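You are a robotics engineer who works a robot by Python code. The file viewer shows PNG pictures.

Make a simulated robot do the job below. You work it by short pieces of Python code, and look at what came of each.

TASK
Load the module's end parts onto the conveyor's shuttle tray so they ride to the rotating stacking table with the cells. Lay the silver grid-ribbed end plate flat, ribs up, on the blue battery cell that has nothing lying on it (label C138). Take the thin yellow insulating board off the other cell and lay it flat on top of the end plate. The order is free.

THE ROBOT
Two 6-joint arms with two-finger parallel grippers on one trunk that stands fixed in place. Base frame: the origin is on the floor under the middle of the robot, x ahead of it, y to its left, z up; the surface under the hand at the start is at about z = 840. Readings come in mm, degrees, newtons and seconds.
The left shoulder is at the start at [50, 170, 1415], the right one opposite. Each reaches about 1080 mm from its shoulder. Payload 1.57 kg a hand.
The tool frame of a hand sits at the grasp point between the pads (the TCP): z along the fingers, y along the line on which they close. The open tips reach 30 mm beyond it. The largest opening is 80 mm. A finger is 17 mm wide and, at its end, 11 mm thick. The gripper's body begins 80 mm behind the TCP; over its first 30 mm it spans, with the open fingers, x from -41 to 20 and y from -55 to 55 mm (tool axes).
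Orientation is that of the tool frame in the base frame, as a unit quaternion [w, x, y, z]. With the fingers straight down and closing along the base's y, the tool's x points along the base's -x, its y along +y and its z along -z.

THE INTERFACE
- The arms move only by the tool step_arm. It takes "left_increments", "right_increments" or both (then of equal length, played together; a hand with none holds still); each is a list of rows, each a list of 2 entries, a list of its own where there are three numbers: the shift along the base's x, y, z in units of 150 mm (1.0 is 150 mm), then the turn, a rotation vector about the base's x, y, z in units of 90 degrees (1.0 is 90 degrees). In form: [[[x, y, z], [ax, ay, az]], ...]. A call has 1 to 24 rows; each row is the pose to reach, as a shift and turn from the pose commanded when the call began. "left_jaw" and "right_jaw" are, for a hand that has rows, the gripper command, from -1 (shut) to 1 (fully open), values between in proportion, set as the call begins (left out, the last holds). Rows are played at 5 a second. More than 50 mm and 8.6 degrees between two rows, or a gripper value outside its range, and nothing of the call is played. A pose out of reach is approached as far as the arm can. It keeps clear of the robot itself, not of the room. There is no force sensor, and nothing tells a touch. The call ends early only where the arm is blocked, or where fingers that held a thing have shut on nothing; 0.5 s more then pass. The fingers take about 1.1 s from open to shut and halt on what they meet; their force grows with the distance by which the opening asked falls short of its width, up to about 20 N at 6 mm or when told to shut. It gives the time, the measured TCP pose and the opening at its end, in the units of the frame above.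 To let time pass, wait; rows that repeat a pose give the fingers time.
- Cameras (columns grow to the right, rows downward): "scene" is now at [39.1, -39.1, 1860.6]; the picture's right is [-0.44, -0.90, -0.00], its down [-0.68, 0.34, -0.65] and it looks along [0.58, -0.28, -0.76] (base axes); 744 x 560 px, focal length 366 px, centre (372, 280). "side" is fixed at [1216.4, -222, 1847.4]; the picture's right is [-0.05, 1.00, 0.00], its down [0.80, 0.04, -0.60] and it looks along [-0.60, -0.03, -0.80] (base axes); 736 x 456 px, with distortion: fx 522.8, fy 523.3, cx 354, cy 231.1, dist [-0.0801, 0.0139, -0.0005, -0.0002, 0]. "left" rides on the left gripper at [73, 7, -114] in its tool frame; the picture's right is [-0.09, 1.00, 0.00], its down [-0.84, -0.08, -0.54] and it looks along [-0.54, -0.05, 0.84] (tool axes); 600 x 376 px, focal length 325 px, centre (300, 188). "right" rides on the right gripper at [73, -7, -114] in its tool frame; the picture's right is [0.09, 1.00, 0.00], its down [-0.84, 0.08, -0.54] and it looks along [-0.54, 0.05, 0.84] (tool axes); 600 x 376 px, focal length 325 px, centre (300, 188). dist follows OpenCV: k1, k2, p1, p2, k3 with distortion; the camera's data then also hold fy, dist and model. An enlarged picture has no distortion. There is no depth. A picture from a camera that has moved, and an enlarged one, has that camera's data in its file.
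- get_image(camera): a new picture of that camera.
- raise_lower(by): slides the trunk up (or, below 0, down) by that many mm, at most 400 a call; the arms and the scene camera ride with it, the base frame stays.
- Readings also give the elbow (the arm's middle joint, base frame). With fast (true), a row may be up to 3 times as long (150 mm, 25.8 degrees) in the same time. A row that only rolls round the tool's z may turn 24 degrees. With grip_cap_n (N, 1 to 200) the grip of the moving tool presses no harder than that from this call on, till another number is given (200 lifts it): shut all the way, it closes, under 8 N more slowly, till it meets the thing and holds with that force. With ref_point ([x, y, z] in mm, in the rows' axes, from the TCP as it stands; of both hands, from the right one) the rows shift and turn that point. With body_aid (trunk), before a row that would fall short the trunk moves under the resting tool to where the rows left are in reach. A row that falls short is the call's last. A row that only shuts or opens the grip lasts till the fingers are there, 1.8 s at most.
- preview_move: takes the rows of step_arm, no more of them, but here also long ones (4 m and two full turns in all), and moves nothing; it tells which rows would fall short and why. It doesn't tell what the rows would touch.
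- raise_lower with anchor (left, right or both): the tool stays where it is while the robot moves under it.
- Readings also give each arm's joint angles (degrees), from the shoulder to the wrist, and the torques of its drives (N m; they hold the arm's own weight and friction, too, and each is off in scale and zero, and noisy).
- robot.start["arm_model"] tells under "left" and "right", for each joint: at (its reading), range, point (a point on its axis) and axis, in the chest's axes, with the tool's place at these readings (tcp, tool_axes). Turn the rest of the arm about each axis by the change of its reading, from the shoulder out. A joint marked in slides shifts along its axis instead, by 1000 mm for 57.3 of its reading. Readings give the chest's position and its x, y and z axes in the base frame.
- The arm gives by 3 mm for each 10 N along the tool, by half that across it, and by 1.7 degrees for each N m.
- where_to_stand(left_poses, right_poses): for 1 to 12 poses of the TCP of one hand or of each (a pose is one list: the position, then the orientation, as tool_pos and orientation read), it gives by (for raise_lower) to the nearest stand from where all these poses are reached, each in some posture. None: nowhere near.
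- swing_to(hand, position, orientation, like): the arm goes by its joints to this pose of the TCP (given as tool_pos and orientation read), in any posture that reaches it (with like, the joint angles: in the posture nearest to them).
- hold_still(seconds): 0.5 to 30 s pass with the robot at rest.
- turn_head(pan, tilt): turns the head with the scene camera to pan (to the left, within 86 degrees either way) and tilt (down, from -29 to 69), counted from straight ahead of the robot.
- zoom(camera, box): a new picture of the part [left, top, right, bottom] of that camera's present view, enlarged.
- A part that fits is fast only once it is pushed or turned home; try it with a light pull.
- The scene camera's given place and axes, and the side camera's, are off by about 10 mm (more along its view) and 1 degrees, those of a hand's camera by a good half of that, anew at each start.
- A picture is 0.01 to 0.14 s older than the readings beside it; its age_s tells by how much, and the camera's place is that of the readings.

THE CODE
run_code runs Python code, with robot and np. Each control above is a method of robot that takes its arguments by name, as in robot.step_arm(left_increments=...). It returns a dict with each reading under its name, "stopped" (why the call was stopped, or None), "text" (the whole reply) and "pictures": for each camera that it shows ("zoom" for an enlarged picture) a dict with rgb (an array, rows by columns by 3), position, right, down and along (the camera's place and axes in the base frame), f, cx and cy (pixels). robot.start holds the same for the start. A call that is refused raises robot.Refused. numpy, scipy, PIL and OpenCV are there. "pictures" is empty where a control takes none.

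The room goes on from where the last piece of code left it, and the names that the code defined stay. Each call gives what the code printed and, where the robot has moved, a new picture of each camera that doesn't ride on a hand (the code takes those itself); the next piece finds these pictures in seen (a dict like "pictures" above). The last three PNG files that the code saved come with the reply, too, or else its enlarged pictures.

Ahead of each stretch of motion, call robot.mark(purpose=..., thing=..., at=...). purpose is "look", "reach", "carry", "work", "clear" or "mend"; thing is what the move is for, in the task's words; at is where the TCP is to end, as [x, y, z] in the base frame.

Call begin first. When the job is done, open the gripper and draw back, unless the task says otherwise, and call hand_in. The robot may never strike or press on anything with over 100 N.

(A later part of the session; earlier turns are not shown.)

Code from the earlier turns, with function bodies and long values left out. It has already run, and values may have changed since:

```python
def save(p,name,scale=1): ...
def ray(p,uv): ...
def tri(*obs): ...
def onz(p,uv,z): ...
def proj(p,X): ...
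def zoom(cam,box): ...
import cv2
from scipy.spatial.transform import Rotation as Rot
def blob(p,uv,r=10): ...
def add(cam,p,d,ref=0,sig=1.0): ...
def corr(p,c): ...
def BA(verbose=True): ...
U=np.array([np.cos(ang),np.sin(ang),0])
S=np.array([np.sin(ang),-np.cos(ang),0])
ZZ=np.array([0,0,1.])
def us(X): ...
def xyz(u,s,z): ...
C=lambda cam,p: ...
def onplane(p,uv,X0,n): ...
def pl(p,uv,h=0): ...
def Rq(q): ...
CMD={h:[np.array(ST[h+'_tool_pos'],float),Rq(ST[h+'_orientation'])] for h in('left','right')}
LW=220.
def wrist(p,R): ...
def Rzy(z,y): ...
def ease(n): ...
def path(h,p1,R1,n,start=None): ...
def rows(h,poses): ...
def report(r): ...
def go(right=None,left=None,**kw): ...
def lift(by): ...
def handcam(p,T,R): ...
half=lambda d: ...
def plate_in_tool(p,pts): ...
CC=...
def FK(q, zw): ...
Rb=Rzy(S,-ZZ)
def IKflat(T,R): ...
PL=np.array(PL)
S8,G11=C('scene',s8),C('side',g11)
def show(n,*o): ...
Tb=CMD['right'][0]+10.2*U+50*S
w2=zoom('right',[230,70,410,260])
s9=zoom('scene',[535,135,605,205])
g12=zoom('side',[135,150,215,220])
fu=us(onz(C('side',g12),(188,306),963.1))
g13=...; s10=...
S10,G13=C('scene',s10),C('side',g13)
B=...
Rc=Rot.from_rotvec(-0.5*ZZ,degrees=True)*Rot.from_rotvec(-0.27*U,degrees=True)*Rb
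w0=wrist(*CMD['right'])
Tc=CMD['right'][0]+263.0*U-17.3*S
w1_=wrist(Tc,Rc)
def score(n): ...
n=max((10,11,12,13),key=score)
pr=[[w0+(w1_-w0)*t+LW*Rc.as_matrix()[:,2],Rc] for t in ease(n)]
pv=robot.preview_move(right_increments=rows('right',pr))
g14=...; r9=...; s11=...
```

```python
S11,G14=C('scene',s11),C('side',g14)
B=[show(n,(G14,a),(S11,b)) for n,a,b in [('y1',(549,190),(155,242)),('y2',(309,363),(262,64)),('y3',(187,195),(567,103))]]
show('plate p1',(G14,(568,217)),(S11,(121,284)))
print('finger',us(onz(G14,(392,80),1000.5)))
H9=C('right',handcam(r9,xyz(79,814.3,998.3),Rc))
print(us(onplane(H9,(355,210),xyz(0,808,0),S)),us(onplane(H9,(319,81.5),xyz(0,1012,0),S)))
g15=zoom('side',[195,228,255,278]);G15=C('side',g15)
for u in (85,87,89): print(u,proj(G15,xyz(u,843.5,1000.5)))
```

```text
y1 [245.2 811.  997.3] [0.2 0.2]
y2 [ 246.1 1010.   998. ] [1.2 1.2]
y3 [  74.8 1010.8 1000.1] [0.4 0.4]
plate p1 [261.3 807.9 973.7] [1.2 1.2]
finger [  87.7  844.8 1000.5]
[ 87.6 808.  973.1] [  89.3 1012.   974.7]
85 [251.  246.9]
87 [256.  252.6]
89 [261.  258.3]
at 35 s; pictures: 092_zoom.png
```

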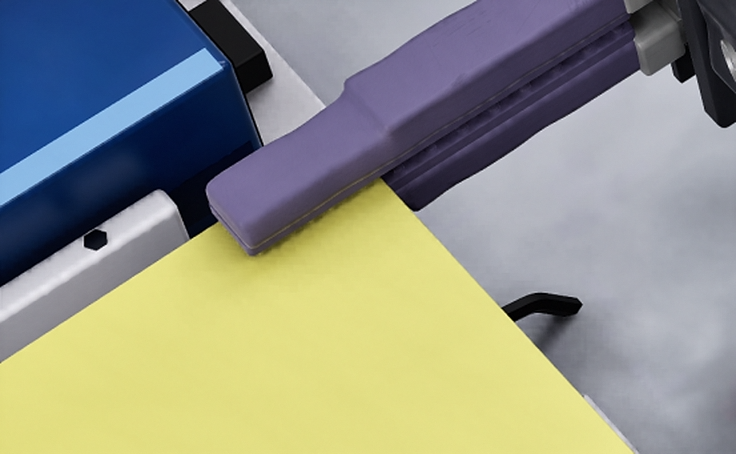

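```python
robot.mark(purpose='carry',thing='thin yellow insulating board',at=(CMD['right'][0]-2.5*U-0.5*S-24*ZZ).tolist())
r=go([[CMD['right'][0]-2.5*U-0.5*S,Rc]])
r=lift(-24)
r10=robot.get_image(camera='right')['pictures']['right'];save(r10,'a.png',2)
if r['stopped'] is None:
    Tq=CMD['right'][0]-21*U
    robot.mark(purpose='clear',thing='thin yellow insulating board',at=Tq.tolist())
    r=go([CMD['right']],right_jaw=-0.6)
    r=go(path('right',Tq,Rc,3))
s12=zoom('scene',[355,95,485,215]);save(s12,'b.png')
g16=zoom('side',[115,225,295,400]);save(g16,'c.png')
```

```text
t 35.6 stopped None | R [627.3, -522.4, 998.6] us [ 75.9 812.8 998.6] cmd [  77.7  814.2 1000.5] w 2.6
  rot err [0.32, -0.11, 0.19] q [24.8, 0.0, 1.9, 1.9, -90.2, -20.5, 0.4] tau [-0.24, 0.18, 0.28, 0.18, -0.43, -0.01, 0.16] chest [0.3, -1.4, 999.5] L [568.7, 170.3, 778.0]
t 36.6 stopped None | R [627.4, -523.3, 975.1] us [ 75.4 813.5 975.1] cmd [ 77.7 814.2 976.5] w 2.6
  rot err [0.32, -0.11, 0.19] q [24.9, 0.0, 1.9, 1.9, -90.4, -20.5, 0.6] tau [0.34, 0.19, -0.23, -0.14, -0.36, 0.1, 0.11] chest [-0.8, -0.3, 975.8] L [569.1, 170.8, 755.0]
t 37.4 stopped None | R [628.5, -521.8, 975.2] us [ 77.2 813.2 975.2] cmd [ 77.7 814.2 976.5] w 16.6
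  rot err [0.04, 0.13, 0.34] q [24.8, 0.0, 1.9, 1.9, -90.5, -20.6, 0.3] tau [0.26, 0.18, 0.11, -0.16, -0.46, 0.05, 0.05] chest [0.3, 0.1, 975.9] L [570.2, 170.8, 755.5]
t 38.4 stopped None | R [613.7, -537.5, 976.2] us [ 55.6 813.9 976.2] cmd [ 56.7 814.2 976.5] w 16.6
  rot err [0.04, 0.13, 0.34] q [27.3, 0.0, 1.7, 1.7, -90.7, -18.1, 0.5] tau [0.26, 0.18, -0.04, 0.16, -0.41, 0.1, 0.04] chest [0.3, 0.0, 975.9] L [570.2, 170.8, 755.5]
at 38 s; pictures: scene, side, a.png, b.png, c.png
```

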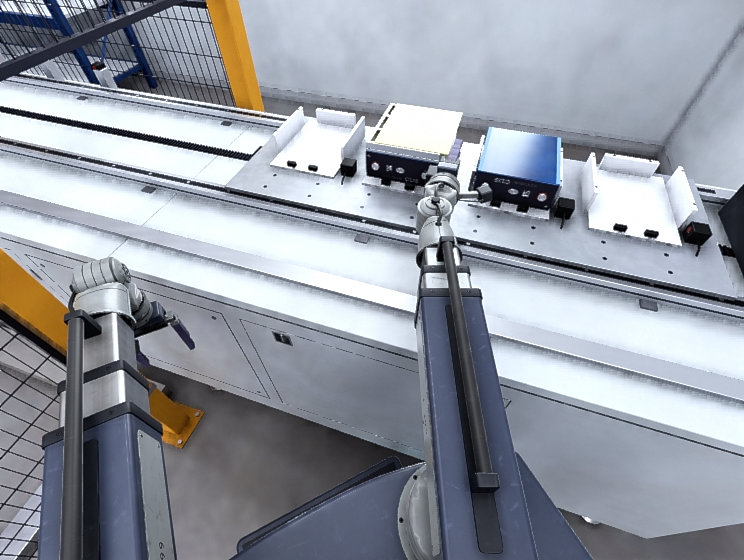

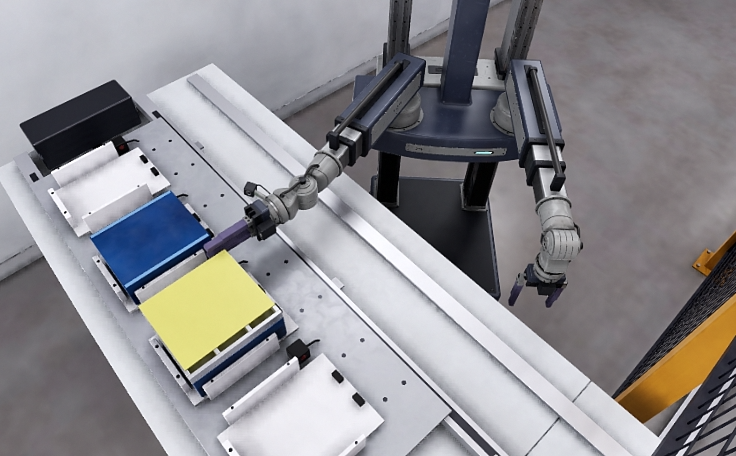

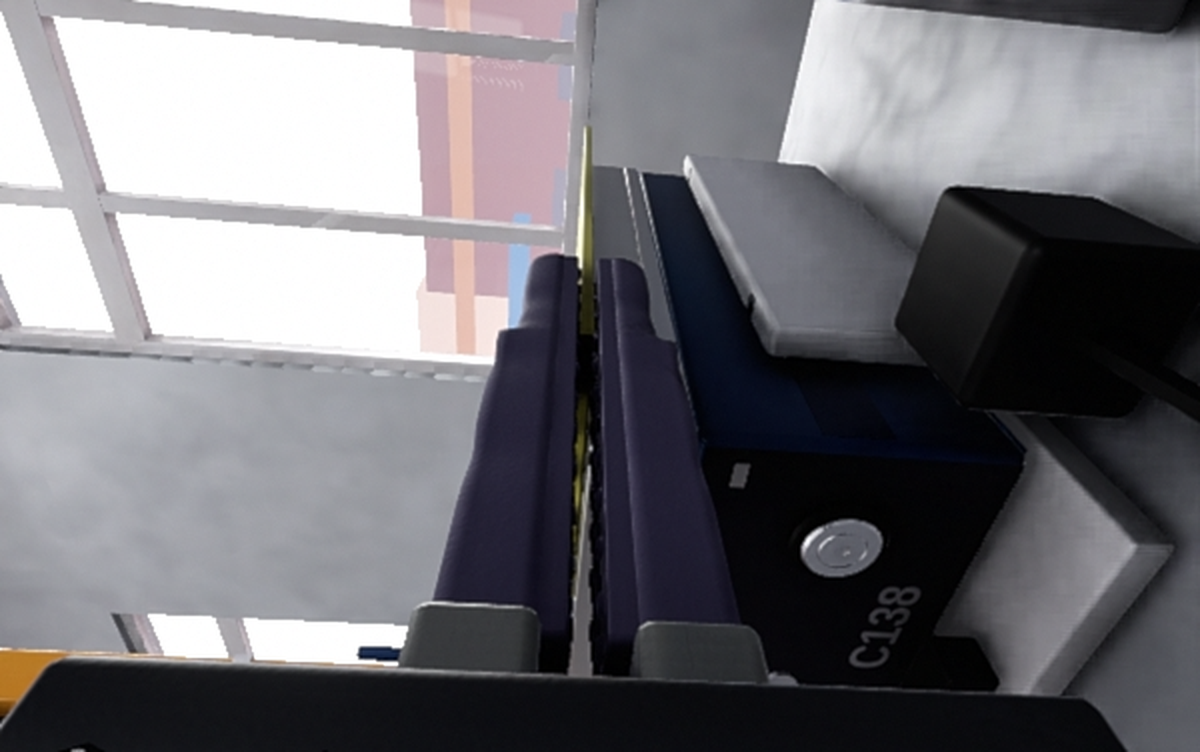

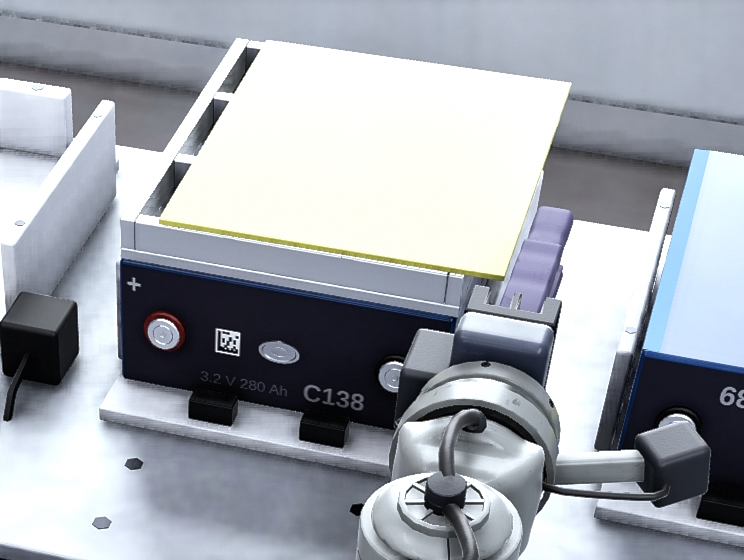

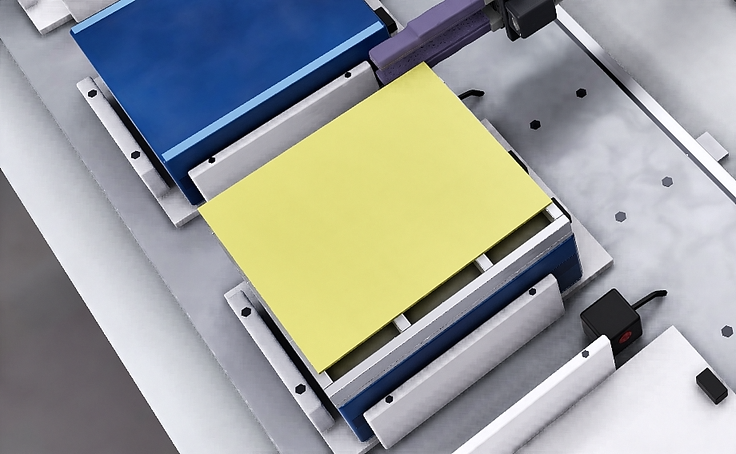

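```python
S12,G16=C('scene',s12),C('side',g16)
B=[show(n,(G16,a),(S12,b)) for n,a,b in [('y0',(424,61),(503,275)),('y1',(552,200),(159,219)),('y2',(318,373),(267,41)),('y3',(198,208),(572,83))]]
print('finger lower',us(onz(G16,(385,85),966.3)))
# front corner of the motor box (pose T7: TCP u -194.4, s 781)
show('box',(G11,(534,135)),(S8,(229,470)))
Rs=Rot.from_rotvec(1.5*ZZ,degrees=True)*Rot.from_rotvec(-0.27*U,degrees=True)*Rb
def flat(u,s,R):
    w=wrist(xyz(u,s,0),R);w[2]=wrist(*CMD['right'])[2];return [w+LW*R.as_matrix()[:,2],R]
from scipy.spatial.transform import Slerp
sl=Slerp([0,1],Rot.concatenate([Rc,Rs]))
pr=[flat(u,s,sl(t)) for u,s,t in [(56.7,821,.1),(56.7,835,.3),(56.7,853,.6),(57,869,.85),(58,879,1),(62,881,1),(67,881,1),(72,881,1),(76.5,881,1),(79,881,1)]]
print(robot.preview_move(right_increments=rows('right',pr))['text'])
```

```text
y0 [ 71.4 810.4 975.8] [0.2 0.2]
y1 [242.1 809.  975.4] [0.4 0.4]
y2 [ 243.3 1009.1  974.8] [0.5 0.5]
y3 [  71.8 1009.8  975.6] [0.1 0.1]
finger lower [ 63.3 844.6 966.3]
box [-156.   702.1  968. ] [2.8 2.8]
every row is in reach
at 38 s; pictures: scene, side
```

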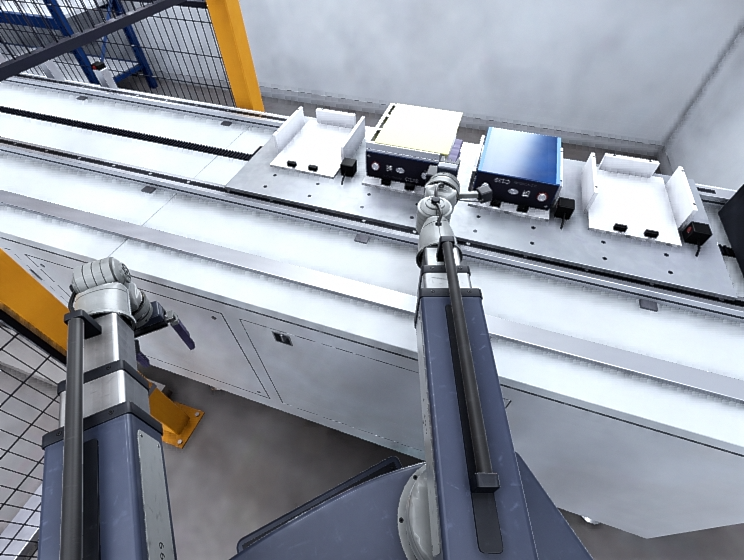

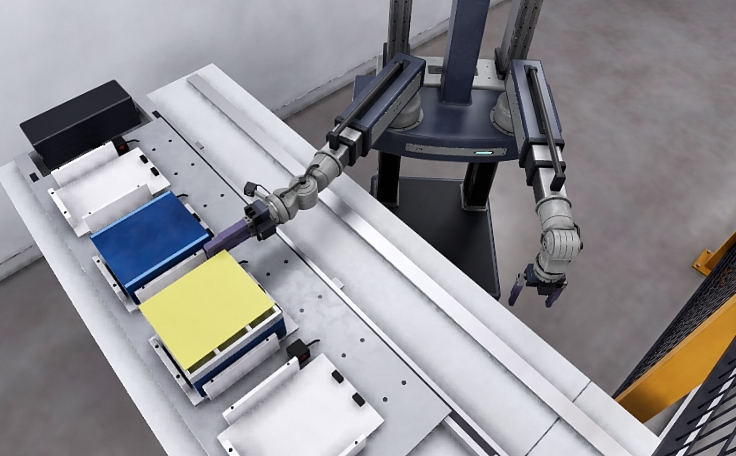

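```python
Rs=Rot.from_rotvec(2.5*ZZ,degrees=True)*Rot.from_rotvec(-0.27*U,degrees=True)*Rb
sl=Slerp([0,1],Rot.concatenate([Rc,Rs]))
pr=[flat(u,s,sl(t)) for u,s,t in [(56.7,821,.1),(56.7,835,.3),(56.7,853,.6),(57,869,.85),(58,879,1),(62,882,1),(67,882,1),(72,882,1),(76.5,882,1),(78.8,882,1)]]
robot.mark(purpose='work',thing='thin yellow insulating board',at=pr[-1][0].tolist())
r=go(pr,right_jaw=-1)
s13=zoom('scene',[355,95,485,215]);save(s13,'b.png')
g17=zoom('side',[115,225,295,400]);save(g17,'c.png')
r11=robot.get_image(camera='right')['pictures']['right'];save(r11,'a.png',2)
```

```text
t 40.7 stopped None | R [676.4, -569.3, 976.1] us [ 77.6 880.7 976.1] cmd [ 78.8 882.  976.5] w 0.0
  rot err [-0.03, 0.28, -0.19] q [28.2, 0.0, 3.7, 3.7, -90.5, -14.7, 0.4] tau [-0.55, 0.18, -0.09, -0.03, -0.33, 0.16, 0.03] chest [0.4, 0.0, 975.8] L [570.2, 170.8, 755.5]
at 41 s; pictures: scene, side, b.png, c.png, a.png
```

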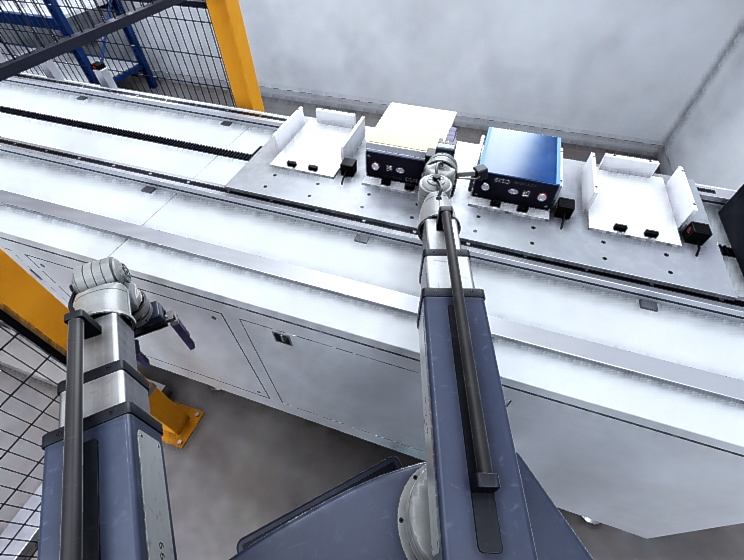

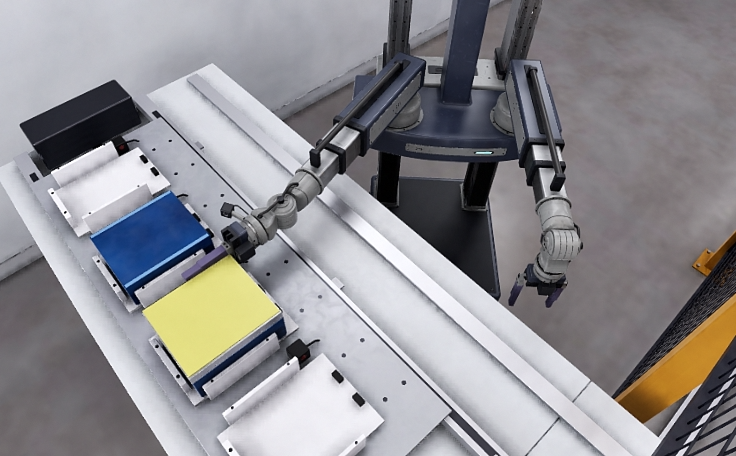

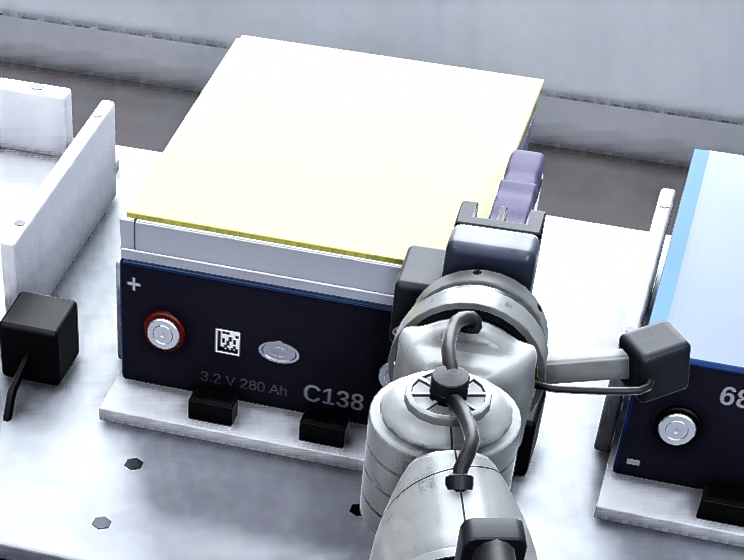

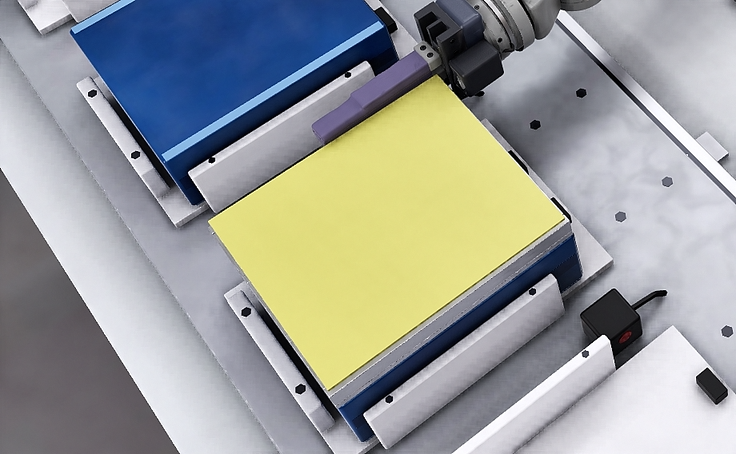

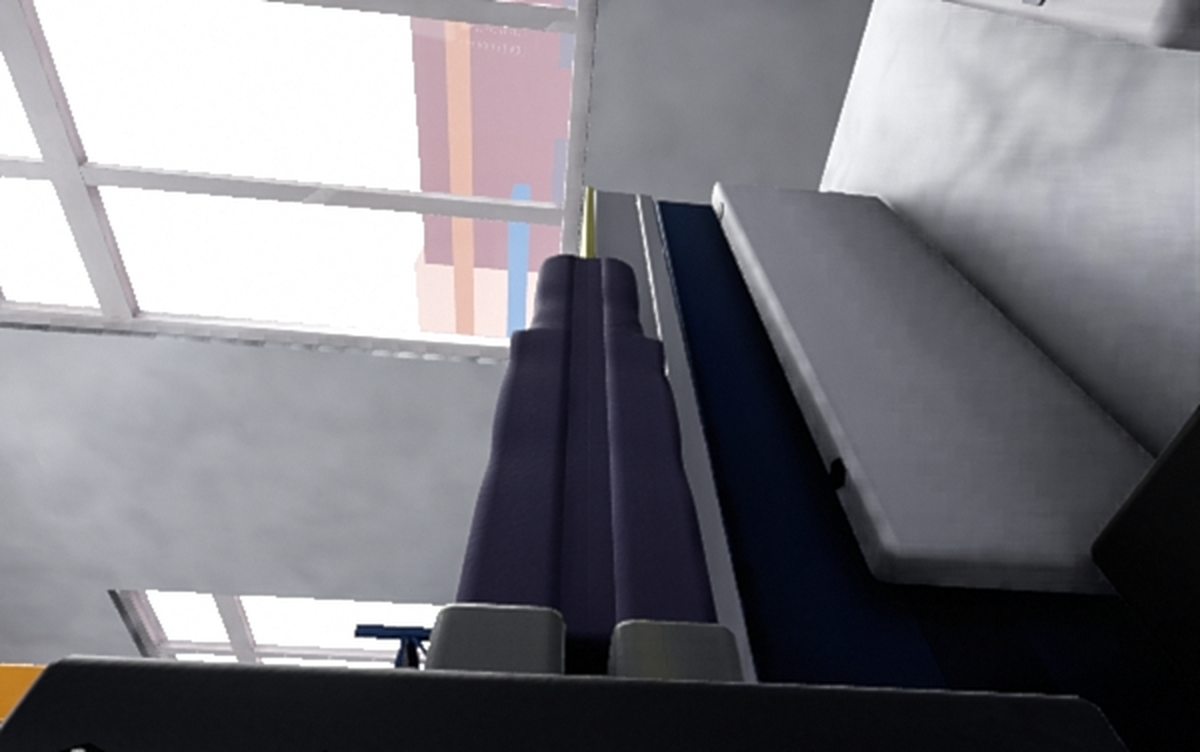

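```python
pr=[flat(u,s,Rs) for u,s in [(69,881),(57,871),(52,848),(51,818),(51,792),(51,779)]]
robot.mark(purpose='clear',thing='thin yellow insulating board',at=(pr[-1][0]+180*ZZ).tolist())
r=go(pr,right_jaw=1)
r=lift(180)
s14=zoom('scene',[350,145,470,265]);save(s14,'b.png')
g18=zoom('side',[115,225,295,400]);save(g18,'c.png')
G18=C('side',g18)
im=g18['rgb'].astype(int);m=((im[...,0]-im[...,2]>45)&(im[...,1]>150)).astype(np.uint8)
c=max(cv2.findContours(m,cv2.RETR_EXTERNAL,cv2.CHAIN_APPROX_NONE)[0],key=cv2.contourArea)
pts=np.array([us(onz(G18,p[0]+0.5,975.5))[:2] for p in c],np.float32)
print('board',cv2.minAreaRect(pts),'plate',us(PL.mean(0)),'cell',us(CC))
```

```text
t 42.8 stopped None | R [584.5, -513.7, 975.8] us [ 51.7 776.4 975.8] cmd [ 51.  779.  976.5] w 80.1
  rot err [-0.06, 0.36, 0.09] q [27.6, 0.0, 0.6, 0.6, -90.3, -14.9, 0.1] tau [0.39, 0.19, 0.21, 0.3, -0.28, 0.11, -0.01] chest [0.3, 0.1, 975.9] L [570.2, 170.9, 755.5]
t 45.4 stopped None | R [586.1, -514.1, 1155.1] us [  52.6  777.8 1155.1] cmd [  51.   779.  1156.5] w 80.1
  rot err [-0.14, 0.32, 0.06] q [27.7, 0.0, 0.6, 0.6, -90.3, -14.8, 0.1] tau [0.06, 0.19, -0.14, -0.05, -0.37, -0.05, 0.04] chest [0.2, -1.2, 1154.8] L [569.3, 170.4, 935.7]
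board ((173.8424072265625, 910.4193725585938), (173.1793212890625, 200.28204345703125), 0.47512200474739075) plate [175.6 910.  972.7] cell [177.  909.5 949.8]
at 45 s; pictures: scene, side, b.png, c.png
```

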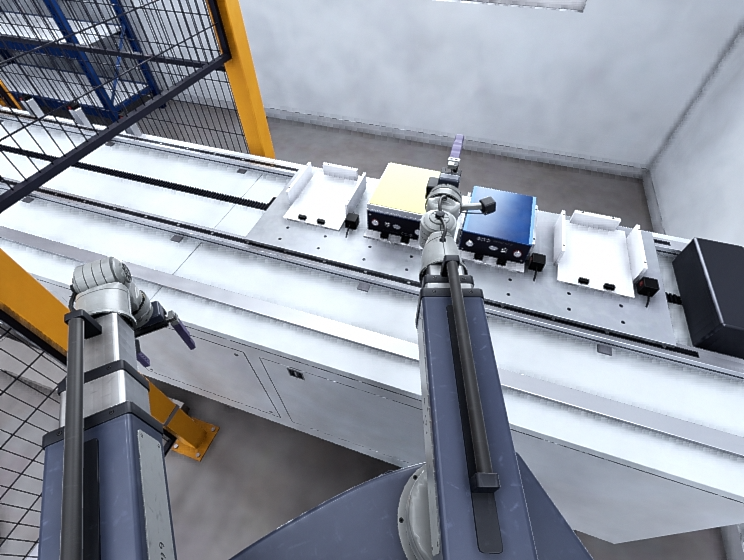

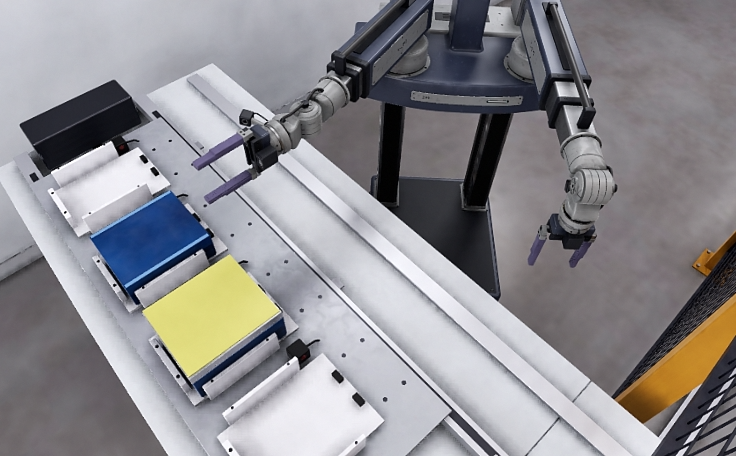

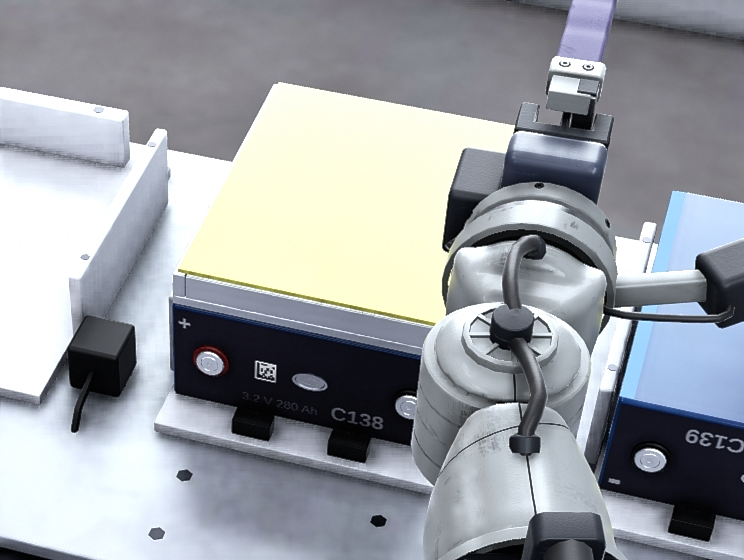

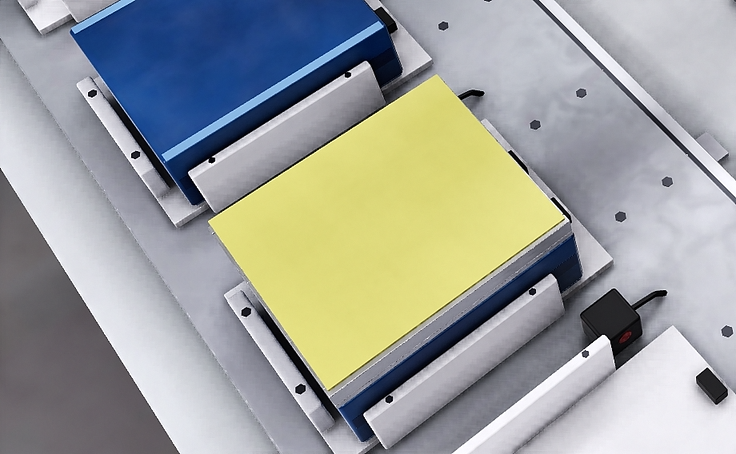

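Request:
hand_in()

```text
Handed in.
```

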